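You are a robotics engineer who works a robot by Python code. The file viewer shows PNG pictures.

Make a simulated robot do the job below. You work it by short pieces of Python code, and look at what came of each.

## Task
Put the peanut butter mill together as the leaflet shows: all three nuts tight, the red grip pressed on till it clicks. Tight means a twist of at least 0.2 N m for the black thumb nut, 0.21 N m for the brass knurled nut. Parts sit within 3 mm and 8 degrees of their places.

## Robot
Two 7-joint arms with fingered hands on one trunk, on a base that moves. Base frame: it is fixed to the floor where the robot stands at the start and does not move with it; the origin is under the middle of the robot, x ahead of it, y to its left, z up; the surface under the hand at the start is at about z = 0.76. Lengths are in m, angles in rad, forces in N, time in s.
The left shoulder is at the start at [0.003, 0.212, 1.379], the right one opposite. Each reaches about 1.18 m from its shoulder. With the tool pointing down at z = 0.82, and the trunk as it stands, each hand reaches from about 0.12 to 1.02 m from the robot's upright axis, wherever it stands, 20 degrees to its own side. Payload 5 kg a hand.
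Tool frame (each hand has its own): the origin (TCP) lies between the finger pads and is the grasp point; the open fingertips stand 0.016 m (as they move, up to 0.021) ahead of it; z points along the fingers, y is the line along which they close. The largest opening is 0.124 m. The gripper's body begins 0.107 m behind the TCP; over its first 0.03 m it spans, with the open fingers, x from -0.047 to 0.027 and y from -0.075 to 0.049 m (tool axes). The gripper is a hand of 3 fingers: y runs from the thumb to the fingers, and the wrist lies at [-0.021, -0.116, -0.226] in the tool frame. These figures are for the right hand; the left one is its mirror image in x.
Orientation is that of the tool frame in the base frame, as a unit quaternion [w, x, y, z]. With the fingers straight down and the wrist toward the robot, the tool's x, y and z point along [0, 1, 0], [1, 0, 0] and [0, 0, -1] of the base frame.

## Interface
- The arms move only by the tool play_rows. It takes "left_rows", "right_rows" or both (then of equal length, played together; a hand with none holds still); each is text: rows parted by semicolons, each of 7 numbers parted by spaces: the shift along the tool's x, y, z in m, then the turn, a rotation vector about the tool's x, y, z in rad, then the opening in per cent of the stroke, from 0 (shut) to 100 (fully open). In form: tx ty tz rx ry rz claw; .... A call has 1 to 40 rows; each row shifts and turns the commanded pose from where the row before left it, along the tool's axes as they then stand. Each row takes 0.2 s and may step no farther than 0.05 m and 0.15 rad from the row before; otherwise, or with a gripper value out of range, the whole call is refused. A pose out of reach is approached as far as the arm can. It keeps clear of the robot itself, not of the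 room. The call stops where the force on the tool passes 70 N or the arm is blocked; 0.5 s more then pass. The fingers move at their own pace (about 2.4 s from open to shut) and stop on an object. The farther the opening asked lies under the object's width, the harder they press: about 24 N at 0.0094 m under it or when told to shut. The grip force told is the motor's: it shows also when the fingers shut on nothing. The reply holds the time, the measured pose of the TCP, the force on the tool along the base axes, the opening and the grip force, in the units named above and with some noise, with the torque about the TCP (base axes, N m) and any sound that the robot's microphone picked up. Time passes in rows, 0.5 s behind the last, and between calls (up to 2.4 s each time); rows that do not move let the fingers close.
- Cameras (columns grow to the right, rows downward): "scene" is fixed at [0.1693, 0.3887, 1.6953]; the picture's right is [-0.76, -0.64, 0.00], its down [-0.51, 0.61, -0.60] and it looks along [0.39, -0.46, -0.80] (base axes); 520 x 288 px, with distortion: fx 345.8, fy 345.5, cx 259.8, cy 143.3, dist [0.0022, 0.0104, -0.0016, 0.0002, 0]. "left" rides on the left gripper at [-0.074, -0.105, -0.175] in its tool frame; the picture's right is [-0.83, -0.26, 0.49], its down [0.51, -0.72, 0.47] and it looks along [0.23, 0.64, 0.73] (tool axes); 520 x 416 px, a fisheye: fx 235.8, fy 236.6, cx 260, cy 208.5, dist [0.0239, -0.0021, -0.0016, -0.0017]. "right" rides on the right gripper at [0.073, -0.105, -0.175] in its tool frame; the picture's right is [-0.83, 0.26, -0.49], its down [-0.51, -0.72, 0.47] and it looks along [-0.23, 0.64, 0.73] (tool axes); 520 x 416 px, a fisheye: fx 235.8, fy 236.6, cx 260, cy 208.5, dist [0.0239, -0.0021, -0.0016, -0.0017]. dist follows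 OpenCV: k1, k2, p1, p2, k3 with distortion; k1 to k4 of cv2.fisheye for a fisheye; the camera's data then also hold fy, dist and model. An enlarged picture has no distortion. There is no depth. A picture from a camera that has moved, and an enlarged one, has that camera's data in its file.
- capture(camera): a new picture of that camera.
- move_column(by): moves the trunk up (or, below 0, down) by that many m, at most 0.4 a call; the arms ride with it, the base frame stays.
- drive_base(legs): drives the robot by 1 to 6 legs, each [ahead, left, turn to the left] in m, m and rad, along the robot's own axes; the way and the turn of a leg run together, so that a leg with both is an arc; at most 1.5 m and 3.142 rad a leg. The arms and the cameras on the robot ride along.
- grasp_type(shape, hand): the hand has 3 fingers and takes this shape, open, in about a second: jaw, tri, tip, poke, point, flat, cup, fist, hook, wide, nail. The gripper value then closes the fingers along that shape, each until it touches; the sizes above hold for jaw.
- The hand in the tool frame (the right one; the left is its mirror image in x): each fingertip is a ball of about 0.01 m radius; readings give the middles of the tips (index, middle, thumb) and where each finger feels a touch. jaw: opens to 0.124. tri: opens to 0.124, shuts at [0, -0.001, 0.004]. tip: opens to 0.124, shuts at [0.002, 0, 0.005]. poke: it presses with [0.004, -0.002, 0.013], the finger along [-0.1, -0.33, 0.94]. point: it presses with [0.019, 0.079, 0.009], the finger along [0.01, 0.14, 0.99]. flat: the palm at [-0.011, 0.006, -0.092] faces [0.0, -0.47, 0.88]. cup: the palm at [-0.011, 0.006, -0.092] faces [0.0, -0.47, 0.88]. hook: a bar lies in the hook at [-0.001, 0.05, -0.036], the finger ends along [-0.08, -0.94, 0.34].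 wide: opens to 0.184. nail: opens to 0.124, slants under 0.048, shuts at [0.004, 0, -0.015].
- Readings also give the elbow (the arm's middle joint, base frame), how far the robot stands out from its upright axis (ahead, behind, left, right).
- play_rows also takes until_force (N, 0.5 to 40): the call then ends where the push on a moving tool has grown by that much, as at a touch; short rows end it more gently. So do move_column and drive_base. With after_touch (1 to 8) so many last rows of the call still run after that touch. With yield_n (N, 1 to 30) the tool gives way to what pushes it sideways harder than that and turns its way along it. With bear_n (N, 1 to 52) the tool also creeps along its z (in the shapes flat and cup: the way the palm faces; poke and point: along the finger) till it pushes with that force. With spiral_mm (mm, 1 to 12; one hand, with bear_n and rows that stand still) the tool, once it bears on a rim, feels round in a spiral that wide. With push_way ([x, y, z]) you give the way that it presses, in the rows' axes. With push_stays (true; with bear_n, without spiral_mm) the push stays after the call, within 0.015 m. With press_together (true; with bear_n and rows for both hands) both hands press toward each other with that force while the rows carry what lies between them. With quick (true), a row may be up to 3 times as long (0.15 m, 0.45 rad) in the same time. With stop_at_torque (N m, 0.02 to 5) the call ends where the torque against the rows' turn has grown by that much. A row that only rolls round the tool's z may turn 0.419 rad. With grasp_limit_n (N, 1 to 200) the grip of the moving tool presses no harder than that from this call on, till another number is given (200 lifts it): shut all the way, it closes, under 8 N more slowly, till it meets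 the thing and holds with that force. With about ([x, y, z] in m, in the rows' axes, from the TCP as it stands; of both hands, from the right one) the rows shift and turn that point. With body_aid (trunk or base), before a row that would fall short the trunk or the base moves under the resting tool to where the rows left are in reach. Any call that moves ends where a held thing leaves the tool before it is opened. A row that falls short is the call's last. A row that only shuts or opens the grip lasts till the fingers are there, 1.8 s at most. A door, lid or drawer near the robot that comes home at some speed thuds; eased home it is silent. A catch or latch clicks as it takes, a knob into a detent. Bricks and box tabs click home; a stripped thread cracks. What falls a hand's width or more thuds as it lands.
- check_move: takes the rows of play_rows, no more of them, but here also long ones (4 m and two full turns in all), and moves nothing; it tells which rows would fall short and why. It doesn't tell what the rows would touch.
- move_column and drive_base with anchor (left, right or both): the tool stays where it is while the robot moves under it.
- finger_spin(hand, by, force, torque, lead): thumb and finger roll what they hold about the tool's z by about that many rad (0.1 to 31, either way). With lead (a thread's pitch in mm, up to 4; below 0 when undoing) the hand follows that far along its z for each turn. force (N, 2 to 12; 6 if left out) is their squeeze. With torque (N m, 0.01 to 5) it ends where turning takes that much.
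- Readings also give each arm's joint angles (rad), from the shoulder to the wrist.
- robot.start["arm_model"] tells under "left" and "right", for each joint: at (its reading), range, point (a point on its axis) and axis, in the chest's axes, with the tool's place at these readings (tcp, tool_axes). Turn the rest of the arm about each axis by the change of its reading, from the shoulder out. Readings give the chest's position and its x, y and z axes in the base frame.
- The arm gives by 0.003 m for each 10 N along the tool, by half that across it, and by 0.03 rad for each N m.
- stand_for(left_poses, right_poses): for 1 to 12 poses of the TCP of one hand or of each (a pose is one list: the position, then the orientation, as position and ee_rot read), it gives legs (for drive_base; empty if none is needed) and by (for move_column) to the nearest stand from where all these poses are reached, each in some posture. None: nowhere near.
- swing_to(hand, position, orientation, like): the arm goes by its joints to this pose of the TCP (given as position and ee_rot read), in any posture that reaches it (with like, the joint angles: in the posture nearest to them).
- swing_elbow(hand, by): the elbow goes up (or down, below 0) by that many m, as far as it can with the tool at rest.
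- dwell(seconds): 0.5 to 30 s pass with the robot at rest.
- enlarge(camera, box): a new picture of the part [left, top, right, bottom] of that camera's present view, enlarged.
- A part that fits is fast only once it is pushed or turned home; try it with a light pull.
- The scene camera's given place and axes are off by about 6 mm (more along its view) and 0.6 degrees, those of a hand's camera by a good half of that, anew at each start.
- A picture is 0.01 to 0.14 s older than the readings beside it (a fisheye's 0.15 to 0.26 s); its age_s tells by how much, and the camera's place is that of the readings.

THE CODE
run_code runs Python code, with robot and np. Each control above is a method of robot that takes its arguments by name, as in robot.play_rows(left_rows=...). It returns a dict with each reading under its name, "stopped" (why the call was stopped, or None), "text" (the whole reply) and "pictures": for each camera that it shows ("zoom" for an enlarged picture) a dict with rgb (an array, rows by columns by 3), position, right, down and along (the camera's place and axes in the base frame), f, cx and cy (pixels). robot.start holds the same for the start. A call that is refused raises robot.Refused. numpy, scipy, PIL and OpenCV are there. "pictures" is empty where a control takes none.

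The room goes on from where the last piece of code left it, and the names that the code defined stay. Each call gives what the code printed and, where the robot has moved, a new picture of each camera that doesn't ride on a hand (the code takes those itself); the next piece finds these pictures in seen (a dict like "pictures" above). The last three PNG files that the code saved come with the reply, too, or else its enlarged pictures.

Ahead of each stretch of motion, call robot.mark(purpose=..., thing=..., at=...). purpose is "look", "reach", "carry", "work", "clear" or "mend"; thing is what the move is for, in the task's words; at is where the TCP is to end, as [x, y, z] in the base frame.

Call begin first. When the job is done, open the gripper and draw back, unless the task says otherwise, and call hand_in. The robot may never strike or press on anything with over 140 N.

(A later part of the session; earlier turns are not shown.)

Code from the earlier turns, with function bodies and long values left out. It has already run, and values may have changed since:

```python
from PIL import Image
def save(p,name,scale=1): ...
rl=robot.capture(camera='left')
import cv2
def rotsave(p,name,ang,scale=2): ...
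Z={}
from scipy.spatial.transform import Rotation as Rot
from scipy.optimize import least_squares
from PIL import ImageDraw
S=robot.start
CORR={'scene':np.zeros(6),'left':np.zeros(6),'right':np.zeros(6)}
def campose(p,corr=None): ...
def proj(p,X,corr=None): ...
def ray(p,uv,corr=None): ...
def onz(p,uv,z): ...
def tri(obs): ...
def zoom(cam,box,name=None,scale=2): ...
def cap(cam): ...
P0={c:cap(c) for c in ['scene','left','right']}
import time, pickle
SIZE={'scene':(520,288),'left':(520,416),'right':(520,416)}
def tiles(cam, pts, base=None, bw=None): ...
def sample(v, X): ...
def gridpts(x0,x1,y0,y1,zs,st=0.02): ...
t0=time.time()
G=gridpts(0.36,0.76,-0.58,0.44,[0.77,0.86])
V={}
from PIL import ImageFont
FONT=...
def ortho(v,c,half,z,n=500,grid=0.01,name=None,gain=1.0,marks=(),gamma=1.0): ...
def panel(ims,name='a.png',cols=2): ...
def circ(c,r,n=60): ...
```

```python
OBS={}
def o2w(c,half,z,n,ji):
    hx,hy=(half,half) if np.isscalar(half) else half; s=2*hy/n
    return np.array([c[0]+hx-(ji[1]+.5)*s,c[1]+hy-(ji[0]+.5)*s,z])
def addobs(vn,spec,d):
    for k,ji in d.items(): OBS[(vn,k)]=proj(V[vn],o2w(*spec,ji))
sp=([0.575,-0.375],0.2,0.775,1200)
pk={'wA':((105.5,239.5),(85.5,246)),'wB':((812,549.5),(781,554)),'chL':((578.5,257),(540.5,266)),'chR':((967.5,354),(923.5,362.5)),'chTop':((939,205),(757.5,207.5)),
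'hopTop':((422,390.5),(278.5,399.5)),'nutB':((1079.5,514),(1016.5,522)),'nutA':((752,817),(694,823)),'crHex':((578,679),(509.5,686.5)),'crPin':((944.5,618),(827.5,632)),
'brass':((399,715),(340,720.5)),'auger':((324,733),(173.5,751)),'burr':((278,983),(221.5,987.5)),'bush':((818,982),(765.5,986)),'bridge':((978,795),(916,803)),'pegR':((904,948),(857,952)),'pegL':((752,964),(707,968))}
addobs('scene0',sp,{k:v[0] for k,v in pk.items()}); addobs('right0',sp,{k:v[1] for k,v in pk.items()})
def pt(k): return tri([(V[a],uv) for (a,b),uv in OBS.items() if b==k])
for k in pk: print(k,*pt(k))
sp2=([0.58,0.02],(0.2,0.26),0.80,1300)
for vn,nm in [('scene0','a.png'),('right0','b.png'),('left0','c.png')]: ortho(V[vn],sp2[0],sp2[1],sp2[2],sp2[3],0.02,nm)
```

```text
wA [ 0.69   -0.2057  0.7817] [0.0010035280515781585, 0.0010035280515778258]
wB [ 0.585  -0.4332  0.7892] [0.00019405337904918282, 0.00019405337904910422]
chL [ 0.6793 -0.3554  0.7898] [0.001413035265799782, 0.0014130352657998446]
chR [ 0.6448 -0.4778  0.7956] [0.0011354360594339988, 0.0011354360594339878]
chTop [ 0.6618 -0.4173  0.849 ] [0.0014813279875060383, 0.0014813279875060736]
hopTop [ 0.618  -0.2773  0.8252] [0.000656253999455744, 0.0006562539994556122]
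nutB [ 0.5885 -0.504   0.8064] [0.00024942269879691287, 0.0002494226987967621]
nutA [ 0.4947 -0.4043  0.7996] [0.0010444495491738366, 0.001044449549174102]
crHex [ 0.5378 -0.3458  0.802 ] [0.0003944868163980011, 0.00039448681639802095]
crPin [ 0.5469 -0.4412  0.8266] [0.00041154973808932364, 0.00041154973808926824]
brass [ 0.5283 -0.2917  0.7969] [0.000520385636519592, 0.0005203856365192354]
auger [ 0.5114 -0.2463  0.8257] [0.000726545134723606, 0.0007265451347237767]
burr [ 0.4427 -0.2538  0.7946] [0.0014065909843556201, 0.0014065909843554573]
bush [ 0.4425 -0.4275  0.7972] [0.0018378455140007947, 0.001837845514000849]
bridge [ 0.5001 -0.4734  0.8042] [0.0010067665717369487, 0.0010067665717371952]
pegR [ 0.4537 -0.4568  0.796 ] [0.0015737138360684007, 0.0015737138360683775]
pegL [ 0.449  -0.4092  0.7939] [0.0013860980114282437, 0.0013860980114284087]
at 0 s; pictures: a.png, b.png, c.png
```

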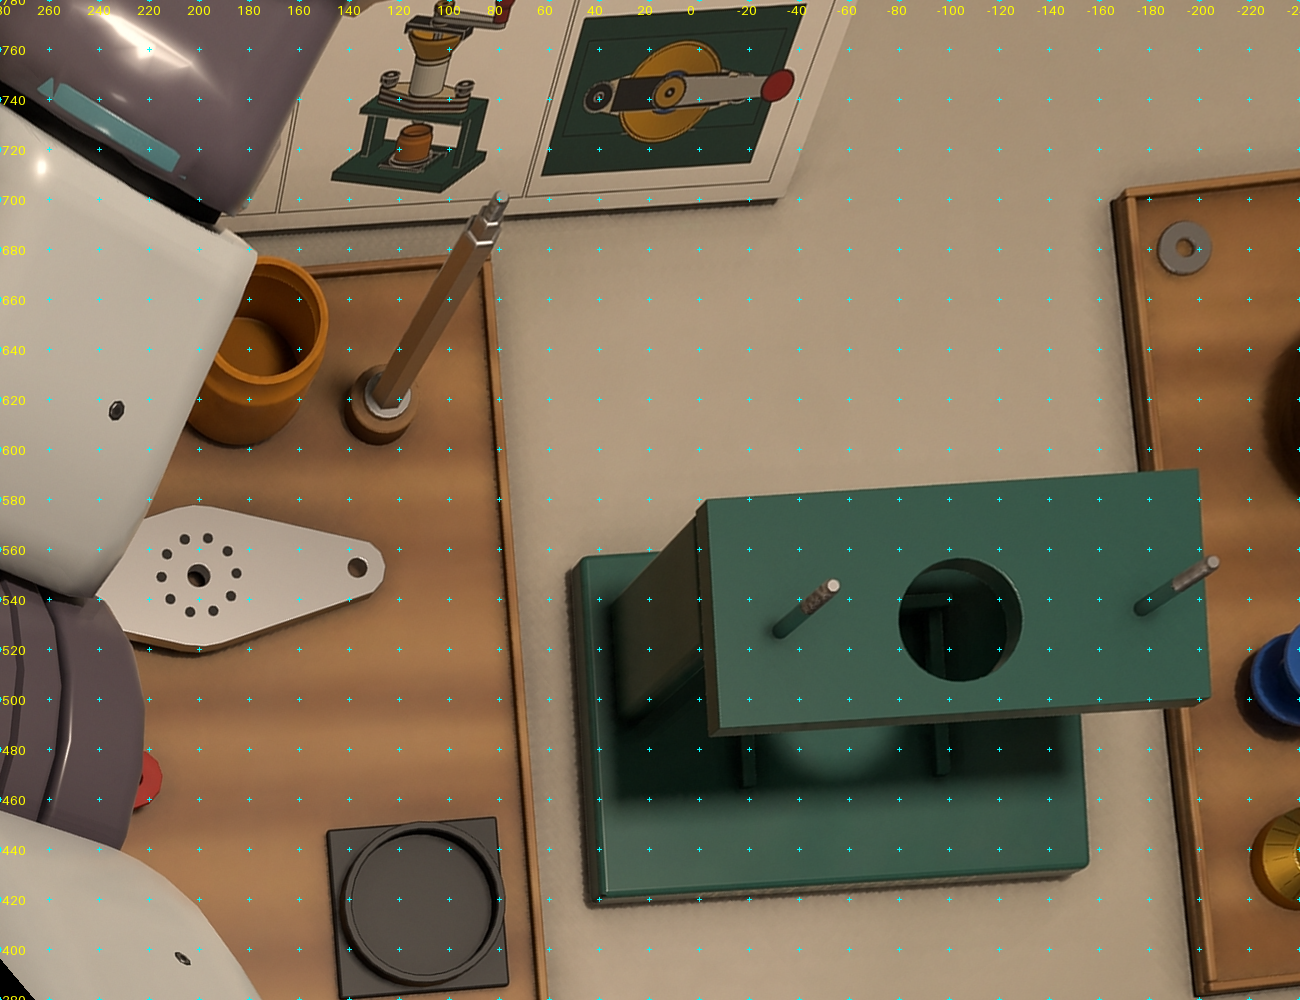

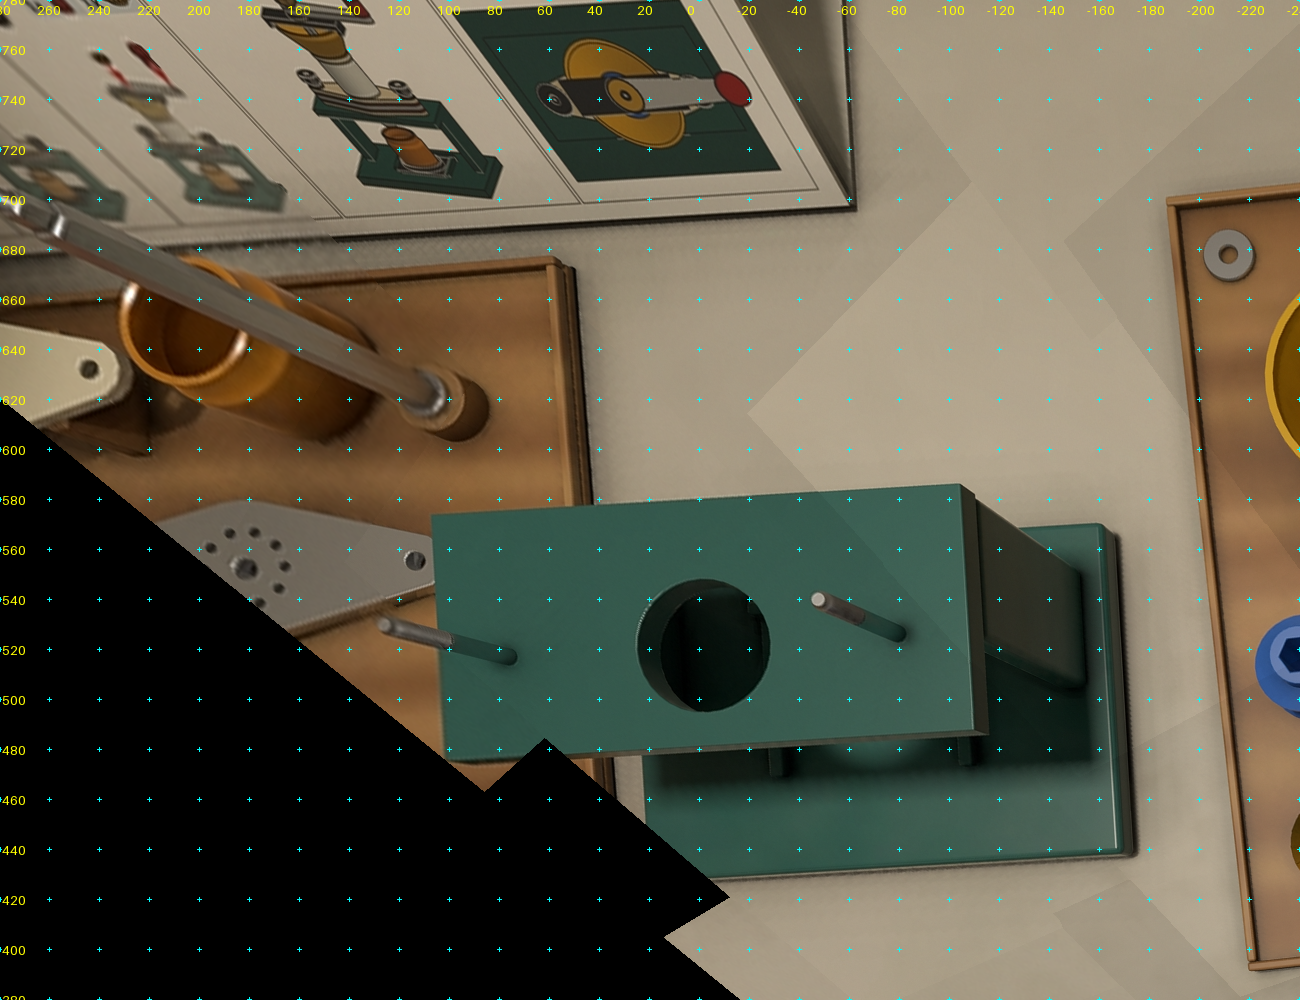

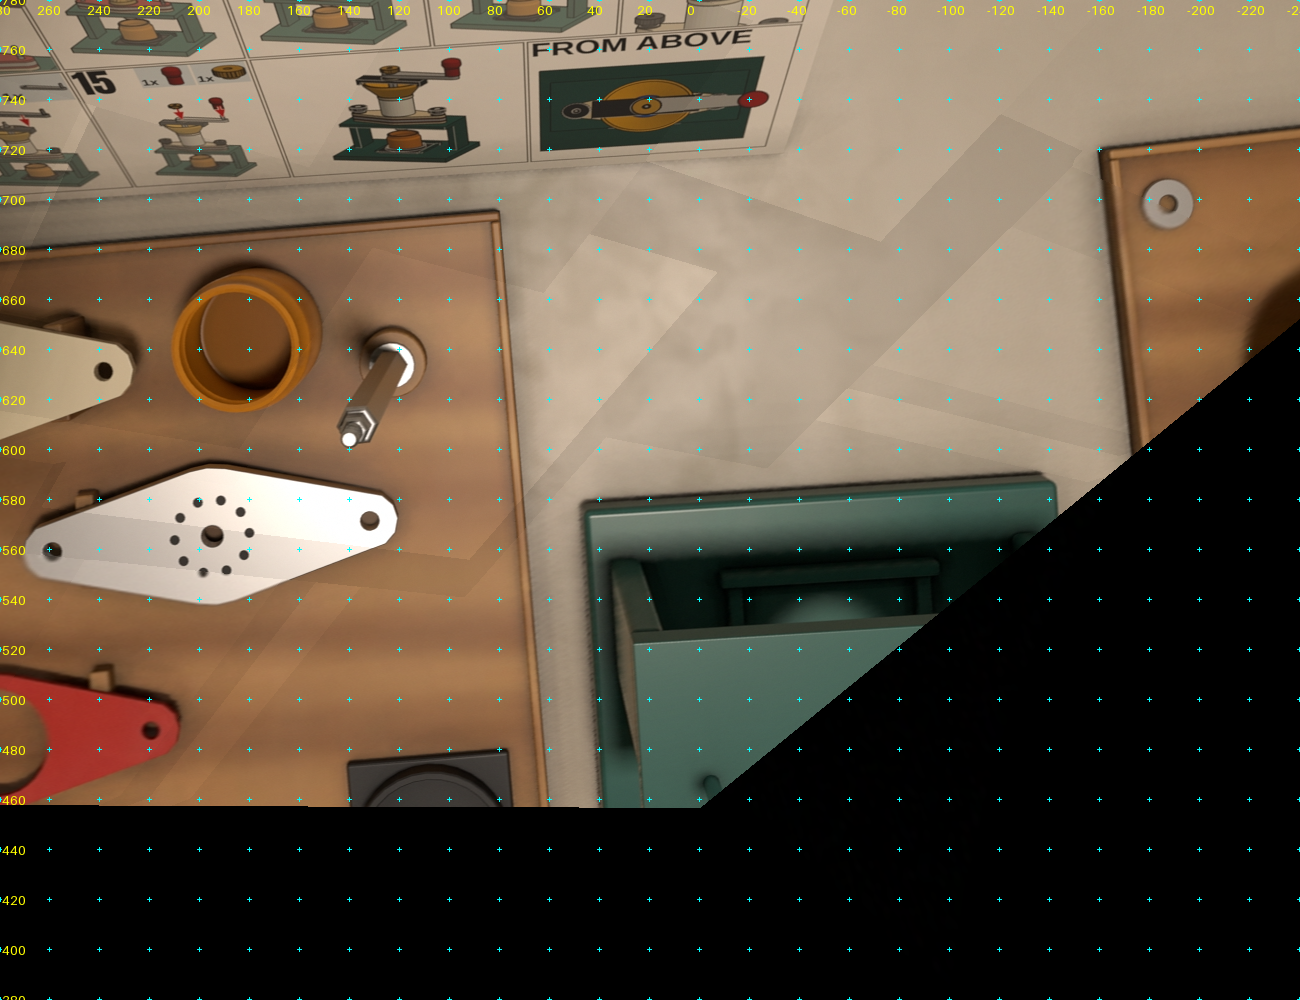

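```python
pk2={'studL':((833,585),(384,624),None),'studR':((1213,562),(818,599),None),'tBL':((708,500),(431,515),(634,644)),'tBR':((1199,469),(961,484),None),'tFL':((719,727),(445,761),None),'tFR':((1211,697),(974,729),None),
'hole':((960,620),(703.5,645.5),None),'plR':((357.5,567),(415,560),(369.5,520)),'plC':((198.5,575),(245,568),(212,536)),'spR':(None,(89,369),(103.5,371)),'shaft':((502,197),None,(349,439)),
'wA':((1184.5,247),(1228.5,254),(1168,203.5)),'lf1':((670,92),(625,95.5),(646.5,106)),'lf2':((770,181),(818,189),(766,146)),'lf3':((541,176),(579,182),(540,151)),'lf4':((750,162),(781,169),(744,138)),
'dBL':((327,830),None,(348,762)),'dBR':((496,817),None,(508,749))}
for i,vn in enumerate(['scene0','right0','left0']): addobs(vn,sp2,{k:v[i] for k,v in pk2.items() if v[i] is not None})
SAMEZ=[['wA','wB'],['tBL','tBR','tFL','tFR','hole'],['chL','chR'],['nutA','nutB'],['studL','studR'],['plR','plC'],['dBL','dBR'],['pegL','pegR']]
VERT=[]; KNOWN={}; PT={}; VC={}
def ba(verbose=True,sig=0.0003,sp_t=0.0003,sp_r=0.0005):
    names=sorted({b for a,b in OBS if sum(1 for (a2,b2) in OBS if b2==b)>1 or b in KNOWN})
    vns=sorted({a for a,b in OBS if V[a]['cam']!='scene'})
    X0=np.array([PT[k] if k in PT else pt(k)[0] for k in names]); ix={k:i for i,k in enumerate(names)}
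    byv={}
    for (a,b),uv in OBS.items():
        if b in ix: byv.setdefault(a,[]).append((ix[b],uv))
    # rays in camera axes
    zero={c:np.zeros(6) for c in CORR}; RC={}
    for a,l in byv.items():
        C,R=campose(V[a],zero); RC[a]=(C,R,np.array([i for i,_ in l]),np.array([R.T@ray(V[a],uv,zero)[1] for _,uv in l]))
    cams=['scene','left','right']; nv=len(vns)
    def res(x,det=False):
        X=x[18+6*nv:].reshape(-1,3); out=[]; D={}
        for a,(C,R,idx,d) in RC.items():
            c=x[6*cams.index(V[a]['cam']):][:6].copy()
            if a in vns: c=c+x[18+6*vns.index(a):][:6]
            q=(X[idx]-(C+R@c[:3]))@(R@Rot.from_rotvec(c[3:]).as_matrix())
            e=np.cross(q,d); out.append(e.ravel()/sig)
            if det:
                for i,ee in zip(idx,e): D[(a,names[i])]=np.linalg.norm(ee)
        if det: return D
        out+= [x[0:3]/np.array([.004,.004,.008]),x[3:6]/.008,x[6:9]/.0025,x[9:12]/.0045,x[12:15]/.0025,x[15:18]/.0045]
        pv=x[18:18+6*nv].reshape(-1,6); out+=[pv[:,:3].ravel()/sp_t,pv[:,3:].ravel()/sp_r]
        for g in SAMEZ:
            z=np.array([X[ix[k],2] for k in g if k in ix]); 
            if len(z)>1: out.append((z-z.mean())/.0002)
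        for a,b in VERT:
            if a in ix and b in ix: out.append((X[ix[a],:2]-X[ix[b],:2])/.0002)
        for k,(val,s) in KNOWN.items():
            if k in ix: out.append((X[ix[k]]-val)/s)
        return np.concatenate(out)
    x0=np.r_[CORR['scene'],CORR['left'],CORR['right'],np.zeros(6*nv),X0.ravel()]
    s=least_squares(res,x0,loss='soft_l1',x_scale=1e-3); x=s.x
    for i,c in enumerate(cams): CORR[c]=x[6*i:6*i+6]
    for i,a in enumerate(vns): VC[a]=x[18+6*i:24+6*i]
    X=x[18+6*nv:].reshape(-1,3); cov=np.linalg.pinv(s.jac.T@s.jac); sd=np.sqrt(np.diag(cov))
    for k in names: PT[k]=X[ix[k]]
    D=res(x,True)
    print('rms mm',1000*np.sqrt(np.mean(np.square(list(D.values())))),'worst',[(k,round(v*1000,2)) for k,v in sorted(D.items(),key=lambda t:-t[1])[:5]])
    for i,c in enumerate(cams): print(c,CORR[c]*1000,'sd',sd[6*i:6*i+6]*1000)
    if verbose:
        for k in (names if verbose is True else verbose): print(k,PT[k],np.round(sd[18+6*nv+3*ix[k]:][:3]*1000,1))
ba()
panel([ortho(V['left0'],[0.58,0.28],(0.14,0.17),0.80,1000,0.02)],cols=1)
```

```text
rms mm 0.1811073597509646 worst [(('right0', 'plC'), np.float64(0.65)), (('right0', 'plR'), np.float64(0.54)), (('scene0', 'plR'), np.float64(0.5)), (('scene0', 'plC'), np.float64(0.35)), (('left0', 'plR'), np.float64(0.34))]
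scene [-4.03   -0.06    5.1043 -6.5969 -0.7541 -2.4926] sd [3.1419 2.749  4.9183 2.4952 2.7172 2.9668]
left [-0.2514 -0.6211 -1.4651 -3.2317 -1.1899  4.1592] sd [2.1825 2.0339 2.2756 3.7521 2.7816 3.0894]
right [-0.6047  1.1596  0.312   2.4661  0.9221 -3.0118] sd [2.1938 2.4611 2.0294 2.8646 2.4502 2.8224]
auger [ 0.5144 -0.244   0.8135] [2.3 2.2 3.7]
brass [ 0.5322 -0.2905  0.7828] [2.4 2.4 3.9]
bridge [ 0.5057 -0.4789  0.7837] [2.6 3.2 4. ]
burr [ 0.4447 -0.2519  0.7823] [2.5 2.3 3.8]
bush [ 0.4459 -0.4305  0.78  ] [2.6 3.  4. ]
chL [ 0.6866 -0.3555  0.7739] [2.7 2.7 4.1]
chR [ 0.6548 -0.4836  0.7739] [2.7 3.3 4.1]
chTop [ 0.6706 -0.4197  0.8316] [2.6 2.9 3.8]
crHex [ 0.5425 -0.346   0.7863] [2.4 2.6 3.9]
crPin [ 0.5536 -0.4454  0.8073] [2.5 3.  3.9]
dBL [0.4567 0.147  0.7689] [2.6 2.7 4. ]
dBR [0.4622 0.0782 0.7689] [2.6 2.4 4. ]
hole [ 0.5028 -0.0571  0.8693] [2.3 2.  3.3]
hopTop [ 0.6232 -0.2754  0.8119] [2.4 2.3 3.8]
lf1 [0.7352 0.0235 0.8062] [2.7 2.3 3.8]
lf2 [ 0.7196 -0.0307  0.7738] [2.7 2.2 4. ]
lf3 [0.7179 0.0647 0.78  ] [2.8 2.4 4. ]
lf4 [ 0.7232 -0.0199  0.7806] [2.7 2.2 4. ]
nutA [ 0.499  -0.4064  0.7827] [2.5 2.8 4. ]
nutB [ 0.598  -0.5121  0.7827] [2.7 3.4 4. ]
pegL [ 0.4523 -0.4114  0.7773] [2.6 2.9 4. ]
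pegR [ 0.4577 -0.4611  0.7773] [2.6 3.1 4. ]
plC [0.5567 0.2026 0.779 ] [2.6 2.9 3.9]
plR [0.5619 0.1367 0.776 ] [2.6 2.6 4. ]
shaft [0.6284 0.1271 0.9181] [2.4 2.4 3.1]
spR [0.6293 0.2408 0.8004] [2.7 3.1 3.9]
studL [0.4989 0.0087 0.9095] [2.3 2.1 3.1]
studR [ 0.5069 -0.1229  0.9096] [2.2 2.  3.1]
tBL [0.5467 0.0351 0.8693] [2.3 2.2 3.3]
tBR [ 0.5579 -0.144   0.8693] [2.3 2.  3.3]
tFL [0.4636 0.0304 0.8692] [2.3 2.2 3.3]
tFR [ 0.4748 -0.1488  0.8693] [2.3 2.  3.3]
wA [ 0.6953 -0.2024  0.7695] [2.6 2.2 4.1]
wB [ 0.5923 -0.4369  0.7695] [2.6 3.  4.1]
at 0 s; pictures: a.png
```

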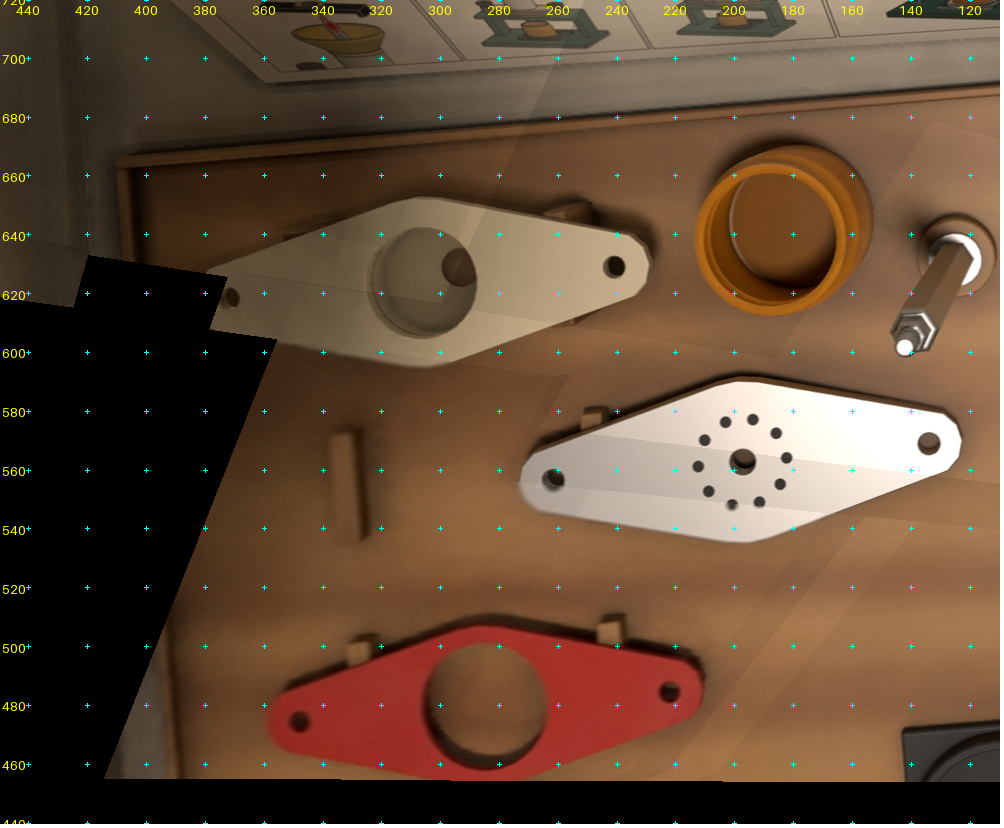

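```python
SAMEZ.remove(['plR','plC']); ba(False)
sp3=([0.50,-0.057],(0.09,0.11),0.775,660)
panel([ortho(V[v],*sp3,0.02,gamma=0.6) for v in ['scene0','right0','left0']],'a.png')
panel([ortho(V['scene0'],[0.425,0.11],0.05,0.769,600,0.01,gamma=0.7),ortho(V['scene0'],[0.64,0.17],0.05,0.81,600,0.01),ortho(V['left0'],[0.64,0.17],0.05,0.81,600,0.01),ortho(V['right0'],[0.64,0.17],0.05,0.81,600,0.01)],'b.png')
```

```text
rms mm 0.12306775843514027 worst [(('left0', 'lf4'), np.float64(0.3)), (('left0', 'lf3'), np.float64(0.27)), (('scene0', 'lf4'), np.float64(0.27)), (('scene0', 'dBR'), np.float64(0.26)), (('scene0', 'pegL'), np.float64(0.26))]
scene [-4.173  -0.1399  4.1669 -7.3016 -0.7396 -2.2102] sd [3.1701 2.7558 4.9234 2.4841 2.7196 2.9659]
left [-0.4718 -0.7112 -1.4042 -3.7388 -1.6409  4.9698] sd [2.2077 2.0394 2.2659 3.7304 2.8119 3.1068]
right [-0.5928  1.5665  0.3904  2.3066  0.1542 -2.4753] sd [2.1885 2.6329 2.031  2.8566 2.4443 2.7964]
at 0 s; pictures: a.png, b.png
```

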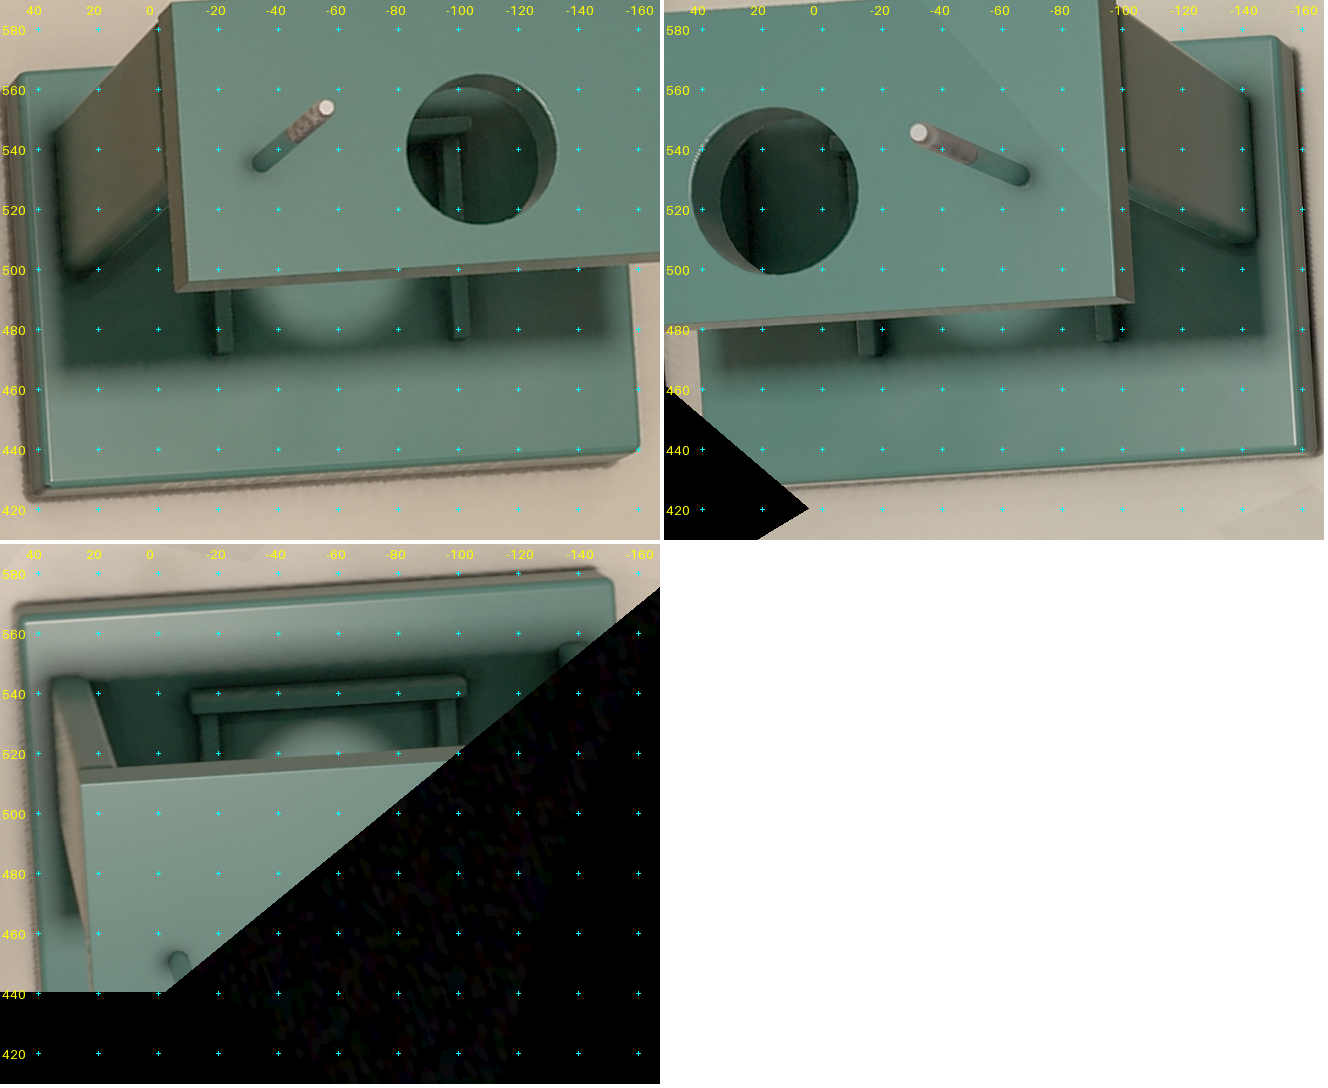

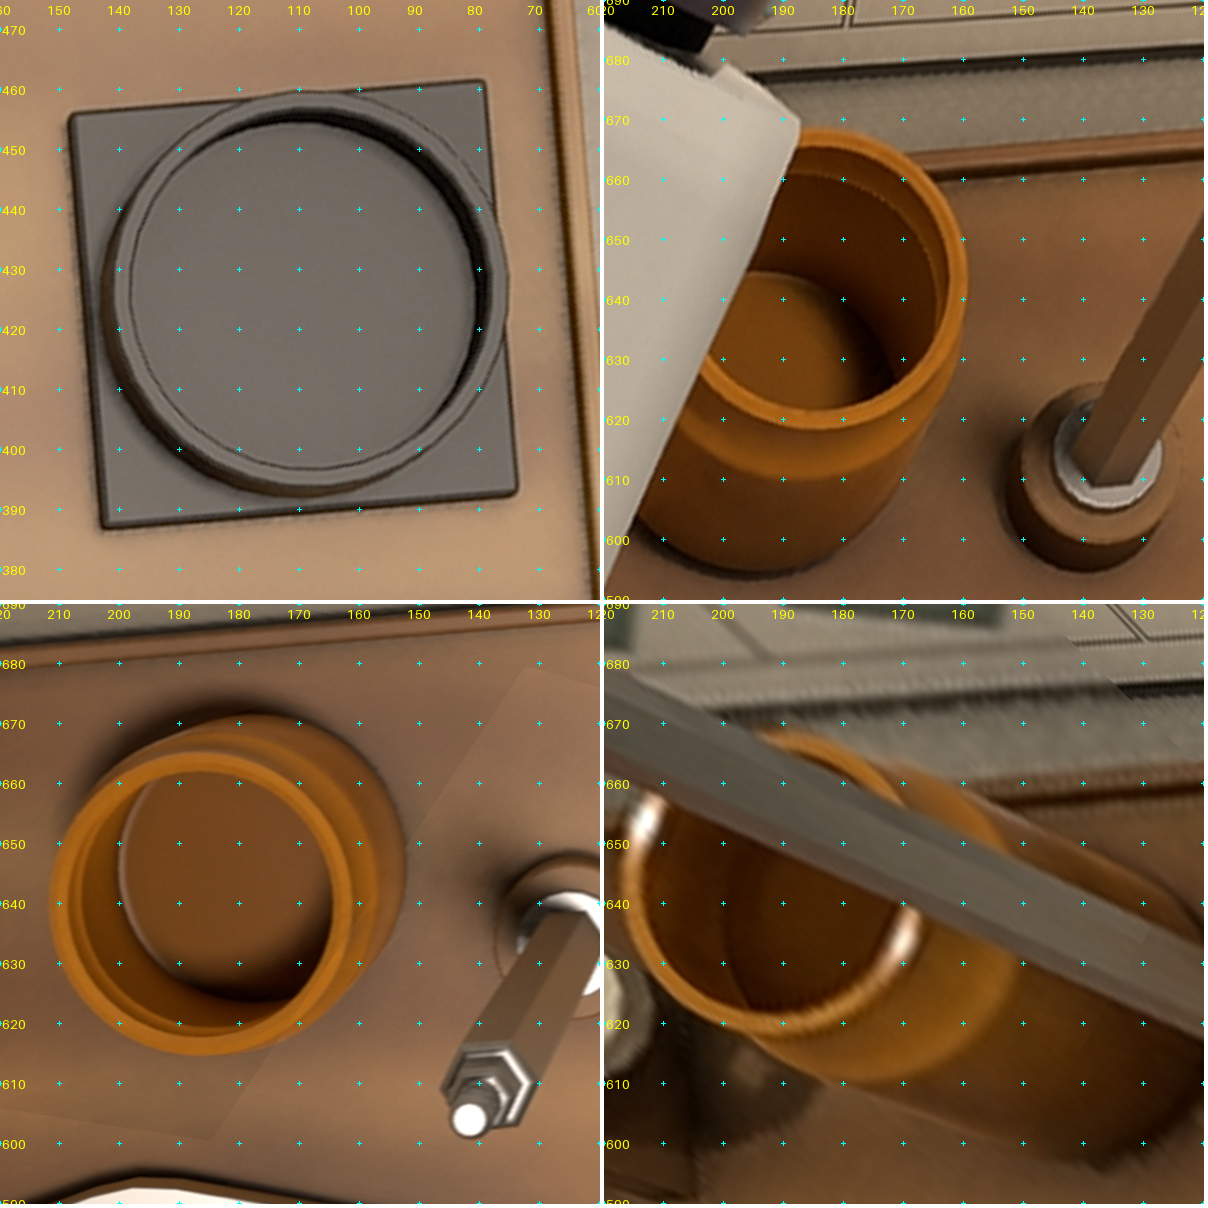

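```python
panel([ortho(V['scene0'],[0.45,-0.05],(0.6,0.7),0.0,700,0.1,gamma=0.6),ortho(V['right0'],[0.45,-0.05],(0.6,0.7),0.0,700,0.1,gamma=0.6),
ortho(V['scene0'],[0.65,-0.05],(0.5,0.6),0.762,700,0.1,gamma=0.6),ortho(V['left0'],[0.65,-0.05],(0.5,0.6),0.762,700,0.1,gamma=0.6)],'a.png')
zoom('scene',[0,150,150,288],'b.png')
r=robot.check_move(left_rows="0 -0.2 0.1 0 0 0 100")
print(r['text']); print(r.keys())
```

```text
every row is in reach
left fingertips at the last pose, as now bent (base frame): [[0.689, 0.145, 1.008], [0.689, 0.17, 1.007], [0.546, 0.154, 1.01]]
dict_keys(['stopped', 'text', 'every row is in reach', 'left fingertips at the last pose, as now bent (base frame)', 'pictures'])
at 0 s; pictures: scene, a.png, b.png
```

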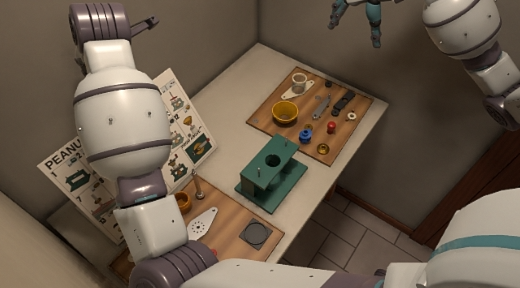

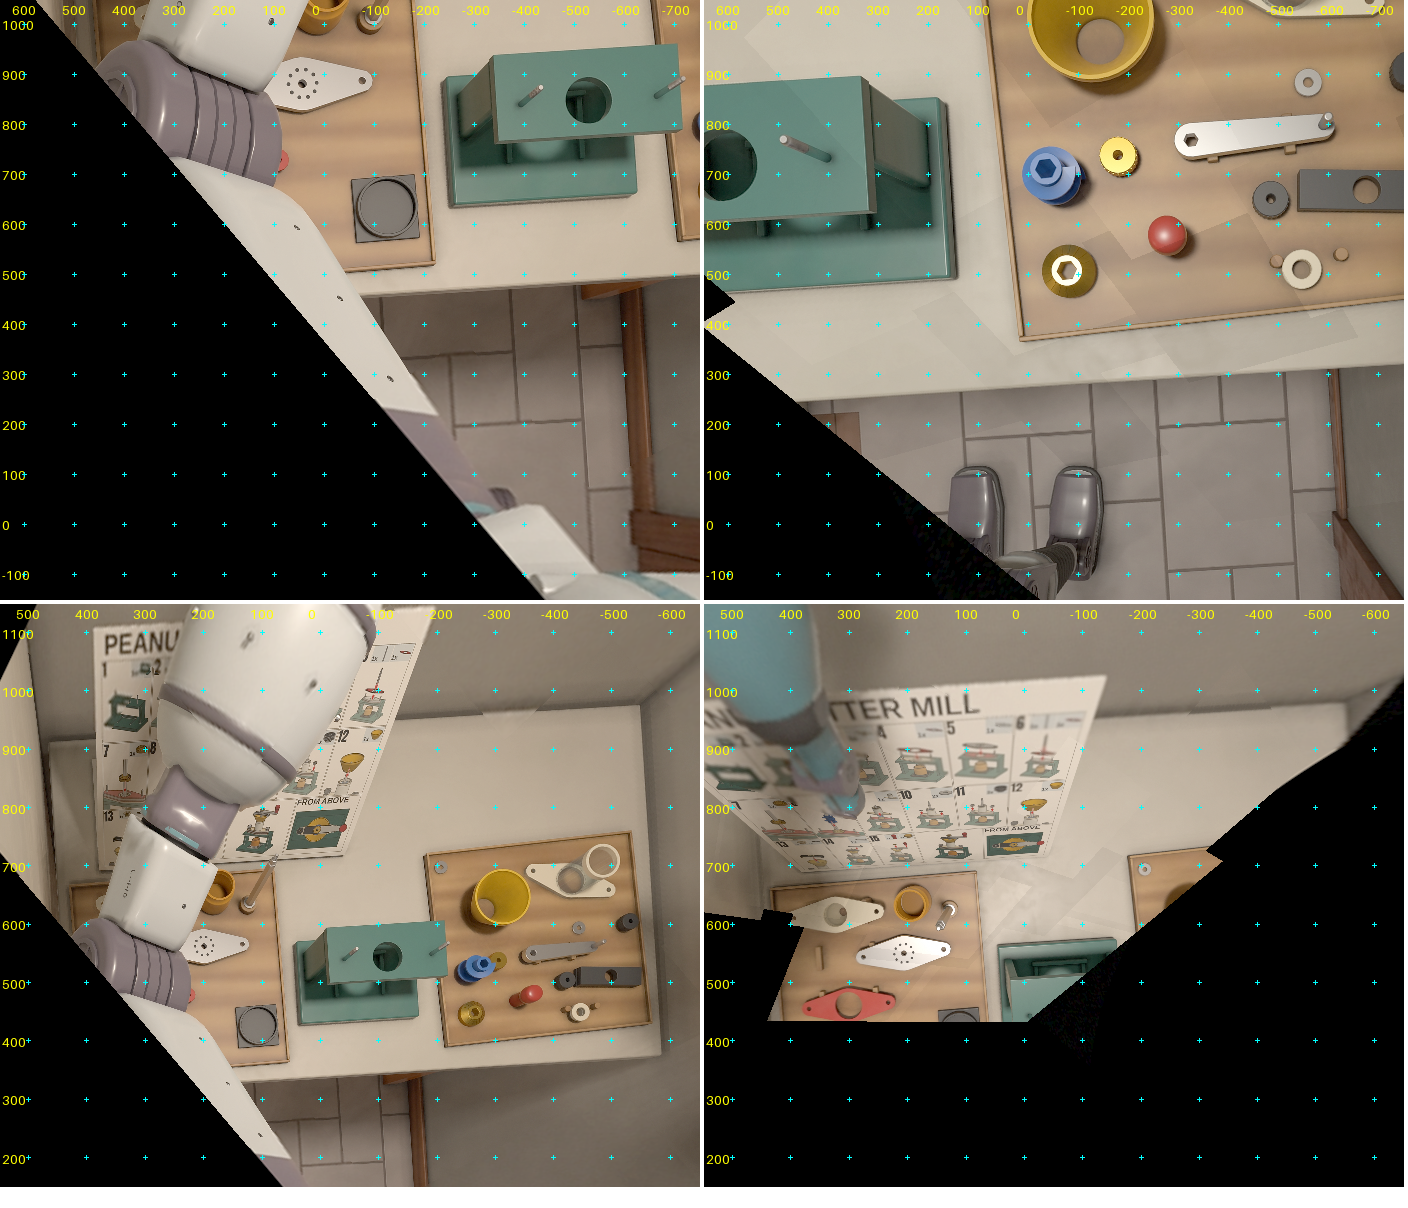

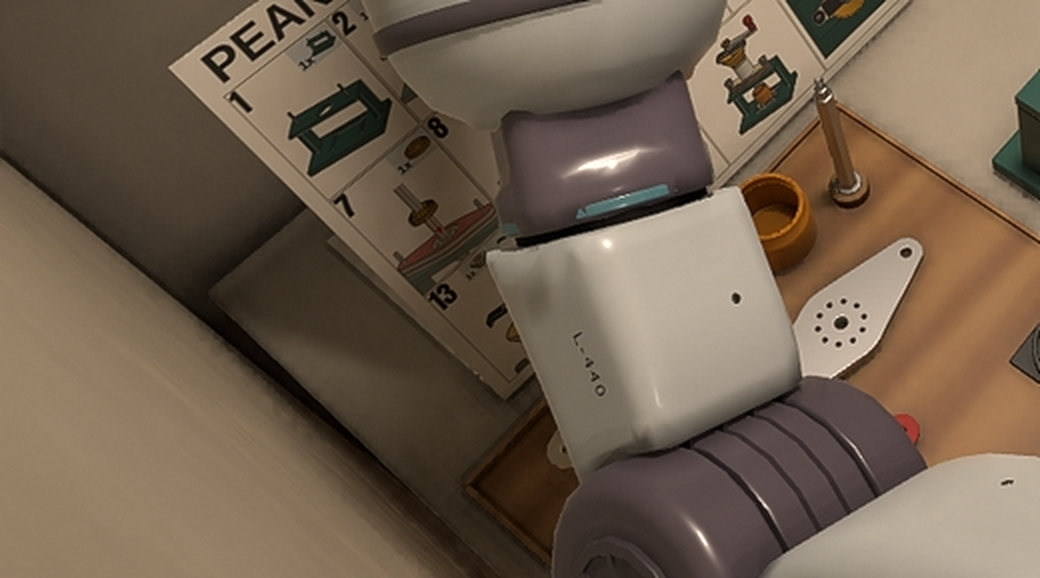

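```python
AM=robot.start['arm_model']
ST=dict(robot.start)
def chest(st=None):
    st=st or ST
    return np.array(st['chest position']),np.array(st['chest axes']).T
def fk(h,q,st=None,full=False):
    m=AM[h]; R=np.eye(3); t=np.zeros(3); pts=[]; axs=[]
    for i in range(7):
        a=np.array(m['axis'][i]); a=a/np.linalg.norm(a); p=np.array(m['point'][i])
        pts.append(R@p+t); axs.append(R@a)
        Ri=Rot.from_rotvec(a*(q[i]-m['at'][i])).as_matrix()
        t=t+R@(p-Ri@p); R=R@Ri
    cp,cR=chest(st)
    P=cp+cR@(R@np.array(m['tcp'])+t); RR=cR@R@np.array(m['tool_axes']).T
    if full: return P,RR,cp+np.array(pts)@cR.T,np.array(axs)@cR.T
    return P,RR
for h in ['left','right']:
    P,RR,pts,axs=fk(h,ST[h+'_joint angles'],full=True); print(P,RR.round(3).tolist()); print(pts)
def q2R(q): return Rot.from_quat([q[1],q[2],q[3],q[0]]).as_matrix()
def R2q(R):
    x,y,z,w=Rot.from_matrix(R).as_quat(); return [float(w),float(x),float(y),float(z)]
R0=np.array([[0,1,0],[1,0,0],[0,0,-1.]])
def ori(yaw=0,roll=0,pitch=0):
    # yaw about base z; roll about the tool's y (closing line); pitch about the tool's x (degrees)
    return Rot.from_euler('z',yaw,degrees=True).as_matrix()@R0@Rot.from_euler('y',roll,degrees=True).as_matrix()@Rot.from_euler('x',pitch,degrees=True).as_matrix()
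def wallgap(h,p):
    p=np.atleast_2d(p)
    return (0.437+0.058*p[:,0]-p[:,1]) if h=='left' else (p[:,1]-(-0.640+0.058*p[:,0]))
def ik(h,P,R,ey,q0=None):
    q0=np.array(ST[h+'_joint angles'] if q0 is None else q0); rg=np.array(AM[h]['range'])
    def f(q):
        p,r,pts,_=fk(h,q,full=True)
        return np.r_[(p-P)*10,Rot.from_matrix(r@R.T).as_rotvec()*2,(pts[3,1]-ey)*0.3,(q-q0)*0.001]
    s=least_squares(f,np.clip(q0,rg[:,0]+.051,rg[:,1]-.051),bounds=(rg[:,0]+.05,rg[:,1]-.05))
    return s.x,np.abs(f(s.x)[:6]).max()
for P,R in [([0.642,0.186,0.88],ori(3.5)),([0.642,0.186,0.795],ori(3.5)),([0.425,0.11,0.79],ori(-86)),([0.44,-0.06,0.79],ori(-86.5)),([0.46,-0.06,0.79],ori(-86.5,30)),([0.625,0.305,0.80],ori(4)),([0.475,0.288,0.78],ori(4)),([0.40,0.29,0.78],ori(4)),([0.503,-0.057,0.88],ori(3.5))]:
    for ey in [0.22,0.28,0.33]:
        q,e=ik('left',np.array(P),R,ey); p,r,pts,_=fk('left',q,full=True)
        print(P,ey,q.round(2),round(e,4),'elbow',pts[3].round(3),'gap',wallgap('left',pts[3])[0].round(3))
print(ori(-86.5,30))
```

```text
[0.8179 0.1542 1.1119] [[0.001, 1.0, 0.0], [1.0, -0.001, -0.001], [-0.001, 0.0, -1.0]]
[[0.0031 0.129  1.3787]
 [0.0031 0.2128 1.3787]
 [0.1059 0.2615 1.2912]
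 [0.3707 0.3592 1.1074]
 [0.4942 0.3089 1.1661]
 [0.702  0.1759 1.3374]
 [0.7351 0.1759 1.2934]]
[ 0.5101 -0.4302  1.0842] [[-0.0, 1.0, -0.002], [1.0, 0.0, 0.001], [0.001, -0.002, -1.0]]
[[ 0.0031 -0.1269  1.3787]
 [ 0.0031 -0.2106  1.3787]
 [ 0.0116 -0.3032  1.2692]
 [ 0.065  -0.5271  1.0235]
 [ 0.1858 -0.5188  1.1046]
 [ 0.3946 -0.4519  1.3099]
 [ 0.4277 -0.4519  1.2659]]
[0.642, 0.186, 0.88] 0.22 [ 0.3   0.02 -0.04  1.91 -0.04 -1.45  0.1 ] 0.0 elbow [0.126 0.22  0.915] gap 0.224
[0.642, 0.186, 0.88] 0.28 [ 0.31  0.15 -0.15  1.91  0.04 -1.45  0.24] 0.0 elbow [0.13  0.28  0.921] gap 0.165
[0.642, 0.186, 0.88] 0.33 [ 0.34  0.27 -0.24  1.91  0.1  -1.45  0.37] 0.0 elbow [0.138 0.33  0.933] gap 0.115
[0.642, 0.186, 0.795] 0.22 [ 0.24  0.02 -0.04  1.79 -0.04 -1.27  0.11] 0.0 elbow [0.097 0.22  0.908] gap 0.223
[0.642, 0.186, 0.795] 0.28 [ 0.25  0.15 -0.16  1.79  0.02 -1.27  0.26] 0.0 elbow [0.102 0.28  0.914] gap 0.163
[0.642, 0.186, 0.795] 0.33 [ 0.28  0.27 -0.27  1.79  0.07 -1.26  0.39] 0.0 elbow [0.112 0.33  0.926] gap 0.113
[0.425, 0.11, 0.79] 0.22 [ 0.06  0.01  0.02  1.98  0.68 -1.81 -1.31] 0.0 elbow [0.011 0.22  0.899] gap 0.218
[0.425, 0.11, 0.79] 0.28 [ 0.06  0.15 -0.08  1.98  0.79 -1.72 -1.21] 0.0 elbow [0.013 0.28  0.904] gap 0.158
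[0.425, 0.11, 0.79] 0.33 [ 0.08  0.26 -0.17  1.98  0.87 -1.63 -1.12] 0.0 elbow [0.02  0.33  0.914] gap 0.108
[0.44, -0.06, 0.79] 0.22 [ 0.16  0.04 -0.38  1.88  0.63 -1.59 -1.01] 0.0 elbow [0.058 0.22  0.902] gap 0.22
[0.44, -0.06, 0.79] 0.28 [ 0.23  0.18 -0.5   1.88  0.73 -1.49 -0.88] 0.0 elbow [0.086 0.28  0.911] gap 0.162
[0.44, -0.06, 0.79] 0.33 [ 0.3   0.29 -0.63  1.88  0.81 -1.38 -0.78] 0.0 elbow [0.117 0.33  0.928] gap 0.114
[0.46, -0.06, 0.79] 0.22 [-0.04  0.04 -0.41  2.03  0.38 -1.16 -1.31] 0.0 elbow [-0.039  0.22   0.901] gap 0.215
[0.46, -0.06, 0.79] 0.28 [ 0.03  0.18 -0.52  2.03  0.4  -1.1  -1.15] 0.0 elbow [-0.008  0.28   0.904] gap 0.156
[0.46, -0.06, 0.79] 0.33 [ 0.1   0.29 -0.63  2.03  0.41 -1.05 -0.99] 0.0 elbow [0.026 0.33  0.914] gap 0.108
[0.625, 0.305, 0.8] 0.22 [ 0.23 -0.    0.23  1.81  0.07 -1.28 -0.16] 0.0 elbow [0.092 0.22  0.907] gap 0.222
[0.625, 0.305, 0.8] 0.28 [ 0.21  0.13  0.11  1.81  0.13 -1.27 -0.01] 0.0 elbow [0.082 0.28  0.91 ] gap 0.162
[0.625, 0.305, 0.8] 0.33 [ 0.2   0.25  0.01  1.81  0.18 -1.25  0.12] 0.0 elbow [0.078 0.33  0.92 ] gap 0.111
[0.475, 0.288, 0.78] 0.22 [-0.1  -0.    0.2   2.1   0.12 -1.24 -0.12] 0.0 elbow [-0.066  0.22   0.904] gap 0.213
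[0.475, 0.288, 0.78] 0.28 [-0.12  0.13  0.12  2.1   0.14 -1.22  0.03] 0.0 elbow [-0.074  0.28   0.91 ] gap 0.153
[0.475, 0.288, 0.78] 0.33 [-0.13  0.24  0.04  2.1   0.16 -1.2   0.16] 0.0 elbow [-0.076  0.33   0.92 ] gap 0.103
[0.4, 0.29, 0.78] 0.22 [-0.27 -0.    0.22  2.22  0.16 -1.2  -0.12] 0.0 elbow [-0.144  0.22   0.922] gap 0.209
[0.4, 0.29, 0.78] 0.28 [-0.29  0.13  0.15  2.22  0.16 -1.18  0.03] 0.0 elbow [-0.153  0.28   0.93 ] gap 0.148
[0.4, 0.29, 0.78] 0.33 [-0.31  0.24  0.08  2.22  0.16 -1.16  0.16] 0.0 elbow [-0.155  0.33   0.941] gap 0.098
[0.503, -0.057, 0.88] 0.22 [ 0.24  0.06 -0.67  2.06 -0.3  -1.63  0.66] 0.0 elbow [0.09  0.22  0.907] gap 0.222
[0.503, -0.057, 0.88] 0.28 [ 0.36  0.19 -0.81  2.06 -0.19 -1.67  0.85] 0.0 elbow [0.142 0.28  0.925] gap 0.165
[0.503, -0.057, 0.88] 0.33 [ 0.51  0.31 -0.97  2.06 -0.06 -1.7   1.04] 0.0 elbow [0.199 0.33  0.956] gap 0.119
[[ 0.8644  0.061   0.4991]
 [ 0.0529 -0.9981  0.0305]
 [ 0.5     0.     -0.866 ]]
at 0 s; pictures: none, as the robot has not moved
```

```python
from scipy.spatial.transform import Slerp
LOG=[]
def upd(r,h=None,quiet=False):
    for k,v in r.items():
        if k not in ('pictures',): ST[k]=v
    LOG.append({k:v for k,v in r.items() if k!='pictures'})
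    global LAST; LAST=r
    if not quiet:
        std=('position','ee_rot','contact_force','ft_torque','finger_gap','grasp_force','shape','fingertips','joint angles','elbow')
        ex={k:v for k,v in r.items() if k not in ('pictures','text','t','stopped','trunk travel left (down, up)','robot x, y, heading','stands out','chest position','chest axes') and not any(k==s+'_'+e for s in('left','right') for e in std)}
        for s in ([h] if h in('left','right') else ['left','right']):
            if s+'_position' not in r: continue
            P,R=pose(s); e=Rot.from_matrix(R@R0.T).as_rotvec(degrees=True)
            print('t=%.1f'%r['t'],s,P,'rot',e.round(1),'F',r[s+'_contact_force'],'T',r[s+'_ft_torque'],'gap',r[s+'_finger_gap'],'grip',r[s+'_grasp_force'],'elb',np.round(r[s+'_elbow'],3),'wall %.3f'%(wallgap(s,np.array(r[s+'_elbow']))[0]-.092))
        if r.get('stopped') or ex: print('   stopped:',r.get('stopped'),ex)
    return r
def pose(h): return np.array(ST[h+'_position']),q2R(ST[h+'_ee_rot'])
GAP={'left':100.,'right':100.}
def pct(g): return float(np.clip(g/0.124*100,0,100))
def mkpath(h,wps,step=0.03,rstep=0.11,blend=0.04,ease=True,start=None):
    # wps: list of (P,R,opening in per cent); None keeps the value. Gives poses per row.
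    P,R=start or pose(h); K=[(P,R,GAP[h])]
    for w in wps:
        w=tuple(w)+(None,)*(3-len(w))
        K.append((K[-1][0] if w[0] is None else np.array(w[0],float),K[-1][1] if w[1] is None else w[1],K[-1][2] if w[2] is None else w[2]))
    n=len(K)-1; m=200
    u=np.linspace(0,n,n*m+1); Ps=np.array([k[0] for k in K])
    pos=np.stack([np.interp(u,range(n+1),Ps[:,i]) for i in range(3)],1)
    L=np.linalg.norm(np.diff(Ps,axis=0),axis=1)
    for i in range(1,n):
        if min(L[i-1],L[i])<1e-4: continue
        b=min(blend if np.isscalar(blend) else blend[i-1],L[i-1]/2,L[i]/2)
        if b<=0: continue
        a0=i-b/L[i-1]; a1=i+b/L[i]
        A=Ps[i]+(Ps[i-1]-Ps[i])*b/L[i-1]; B=Ps[i]+(Ps[i+1]-Ps[i])*b/L[i]
        s=(u>=a0)&(u<=a1); t=np.interp(u[s],[a0,i,a1],[0,.5,1])[:,None]
        pos[s]=(1-t)**2*A+2*t*(1-t)*Ps[i]+t*t*B
    sl=Slerp(range(n+1),Rot.from_matrix([k[1] for k in K])); rs=sl(u)
    st=np.array([step]*n if np.isscalar(step) else step)[np.minimum((u[:-1]+1e-9).astype(int),n-1)]
    c=np.maximum(np.linalg.norm(np.diff(pos,axis=0),axis=1)/st,(rs[:-1].inv()*rs[1:]).magnitude()/rstep)+1e-9
    s=np.r_[0,np.cumsum(c)]; T=s[-1]
    N=max(1,int(np.ceil(T+(1.5 if ease and T>1 else 0))))
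    w=np.ones(N)
    if ease and N>=4: w[0]=w[-1]=.4; w[1]=w[-2]=.85
    tt=np.cumsum(w)/w.sum()*T; uu=np.interp(tt,s,u)
    return [(np.array([np.interp(x,u,pos[:,i]) for i in range(3)]),sl(min(x,n)).as_matrix(),float(np.interp(x,range(n+1),[k[2] for k in K]))) for x in uu]
def torows(h,path,start=None):
    P,R=start or pose(h); rows=[]
    for p,r,g in path:
        rows.append('%.5f %.5f %.5f %.5f %.5f %.5f %.2f'%(*(R.T@(p-P)),*Rot.from_matrix(R.T@r).as_rotvec(),g)); P,R=p,r
    return rows
def play(h,rows,quiet=False,**kw):
    if isinstance(rows,str): rows=[x for x in rows.split(';') if x.strip()]
    r=robot.play_rows(**{h+'_rows':'; '.join(rows)},**kw); GAP[h]=float(rows[-1].split()[-1])
    return upd(r,h,quiet)
def go(h,wps,step=0.03,rstep=0.11,blend=0.04,ease=True,still=0,quiet=False,**kw):
    path=mkpath(h,wps,step,rstep,blend,ease); path+= [path[-1]]*still
    return play(h,torows(h,path),quiet,**kw)
def rel(h,d,g=None,step=0.01,**kw):
    return go(h,[(pose(h)[0]+np.array(d),None,g)],step=step,**kw)
def grip(h,g,n=1,**kw): return play(h,['0 0 0 0 0 0 %.2f'%g]*n,**kw)
def mark(p,t,at): robot.mark(purpose=p,thing=t,at=[round(float(x),4) for x in at])
def simswing(h,q1,n=11):
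    q0=np.array(ST[h+'_joint angles'])
    for t in np.linspace(0,1,n):
        p,r,pts,_=fk(h,q0+(q1-q0)*t,full=True); f=p+r@np.array([0,0.072,0.005])
        print(round(t,1),p.round(3),'finger',f.round(3),'leaflet gap %.3f'%((0.705+0.5*(f[2]-0.762)-f[0])*0.89-.01 if f[2]<1.06 else np.hypot(f[0]-.848,f[2]-1.044)-.01),'elbow',pts[3].round(3),'wall %.3f'%(wallgap(h,pts[3])[0]-.092),'tilt %.0f'%np.degrees(np.arccos(-r[2,2])))
q1,e=ik('left',np.array([0.60,0.186,0.94]),ori(3.5),0.26); simswing('left',q1)
```

```text
0.0 [0.818 0.154 1.112] finger [0.89  0.154 1.107] leaflet gap 0.066 elbow [0.371 0.359 1.107] wall 0.007 tilt 1
0.1 [0.801 0.146 1.091] finger [0.873 0.144 1.086] leaflet gap 0.039 elbow [0.354 0.349 1.081] wall 0.016 tilt 1
0.2 [0.782 0.14  1.071] finger [0.854 0.137 1.066] leaflet gap 0.013 elbow [0.335 0.34  1.056] wall 0.025 tilt 1
0.3 [0.763 0.137 1.052] finger [0.835 0.134 1.047] leaflet gap 0.001 elbow [0.314 0.33  1.032] wall 0.033 tilt 1
0.4 [0.743 0.136 1.033] finger [0.815 0.133 1.03 ] leaflet gap 0.011 elbow [0.291 0.32  1.01 ] wall 0.042 tilt 1
0.5 [0.723 0.138 1.016] finger [0.795 0.136 1.012] leaflet gap 0.022 elbow [0.266 0.31  0.989] wall 0.050 tilt 2
0.6 [0.701 0.143 1.   ] finger [0.773 0.141 0.996] leaflet gap 0.034 elbow [0.24  0.3   0.971] wall 0.059 tilt 2
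0.7 [0.678 0.151 0.984] finger [0.75 0.15 0.98] leaflet gap 0.047 elbow [0.212 0.29  0.954] wall 0.067 tilt 2
0.8 [0.653 0.16  0.968] finger [0.725 0.161 0.964] leaflet gap 0.062 elbow [0.183 0.28  0.939] wall 0.076 tilt 1
0.9 [0.627 0.172 0.954] finger [0.699 0.174 0.949] leaflet gap 0.078 elbow [0.153 0.27  0.927] wall 0.084 tilt 1
1.0 [0.6   0.186 0.94 ] finger [0.672 0.19  0.935] leaflet gap 0.096 elbow [0.122 0.26  0.916] wall 0.092 tilt 1
at 0 s; pictures: none, as the robot has not moved
```

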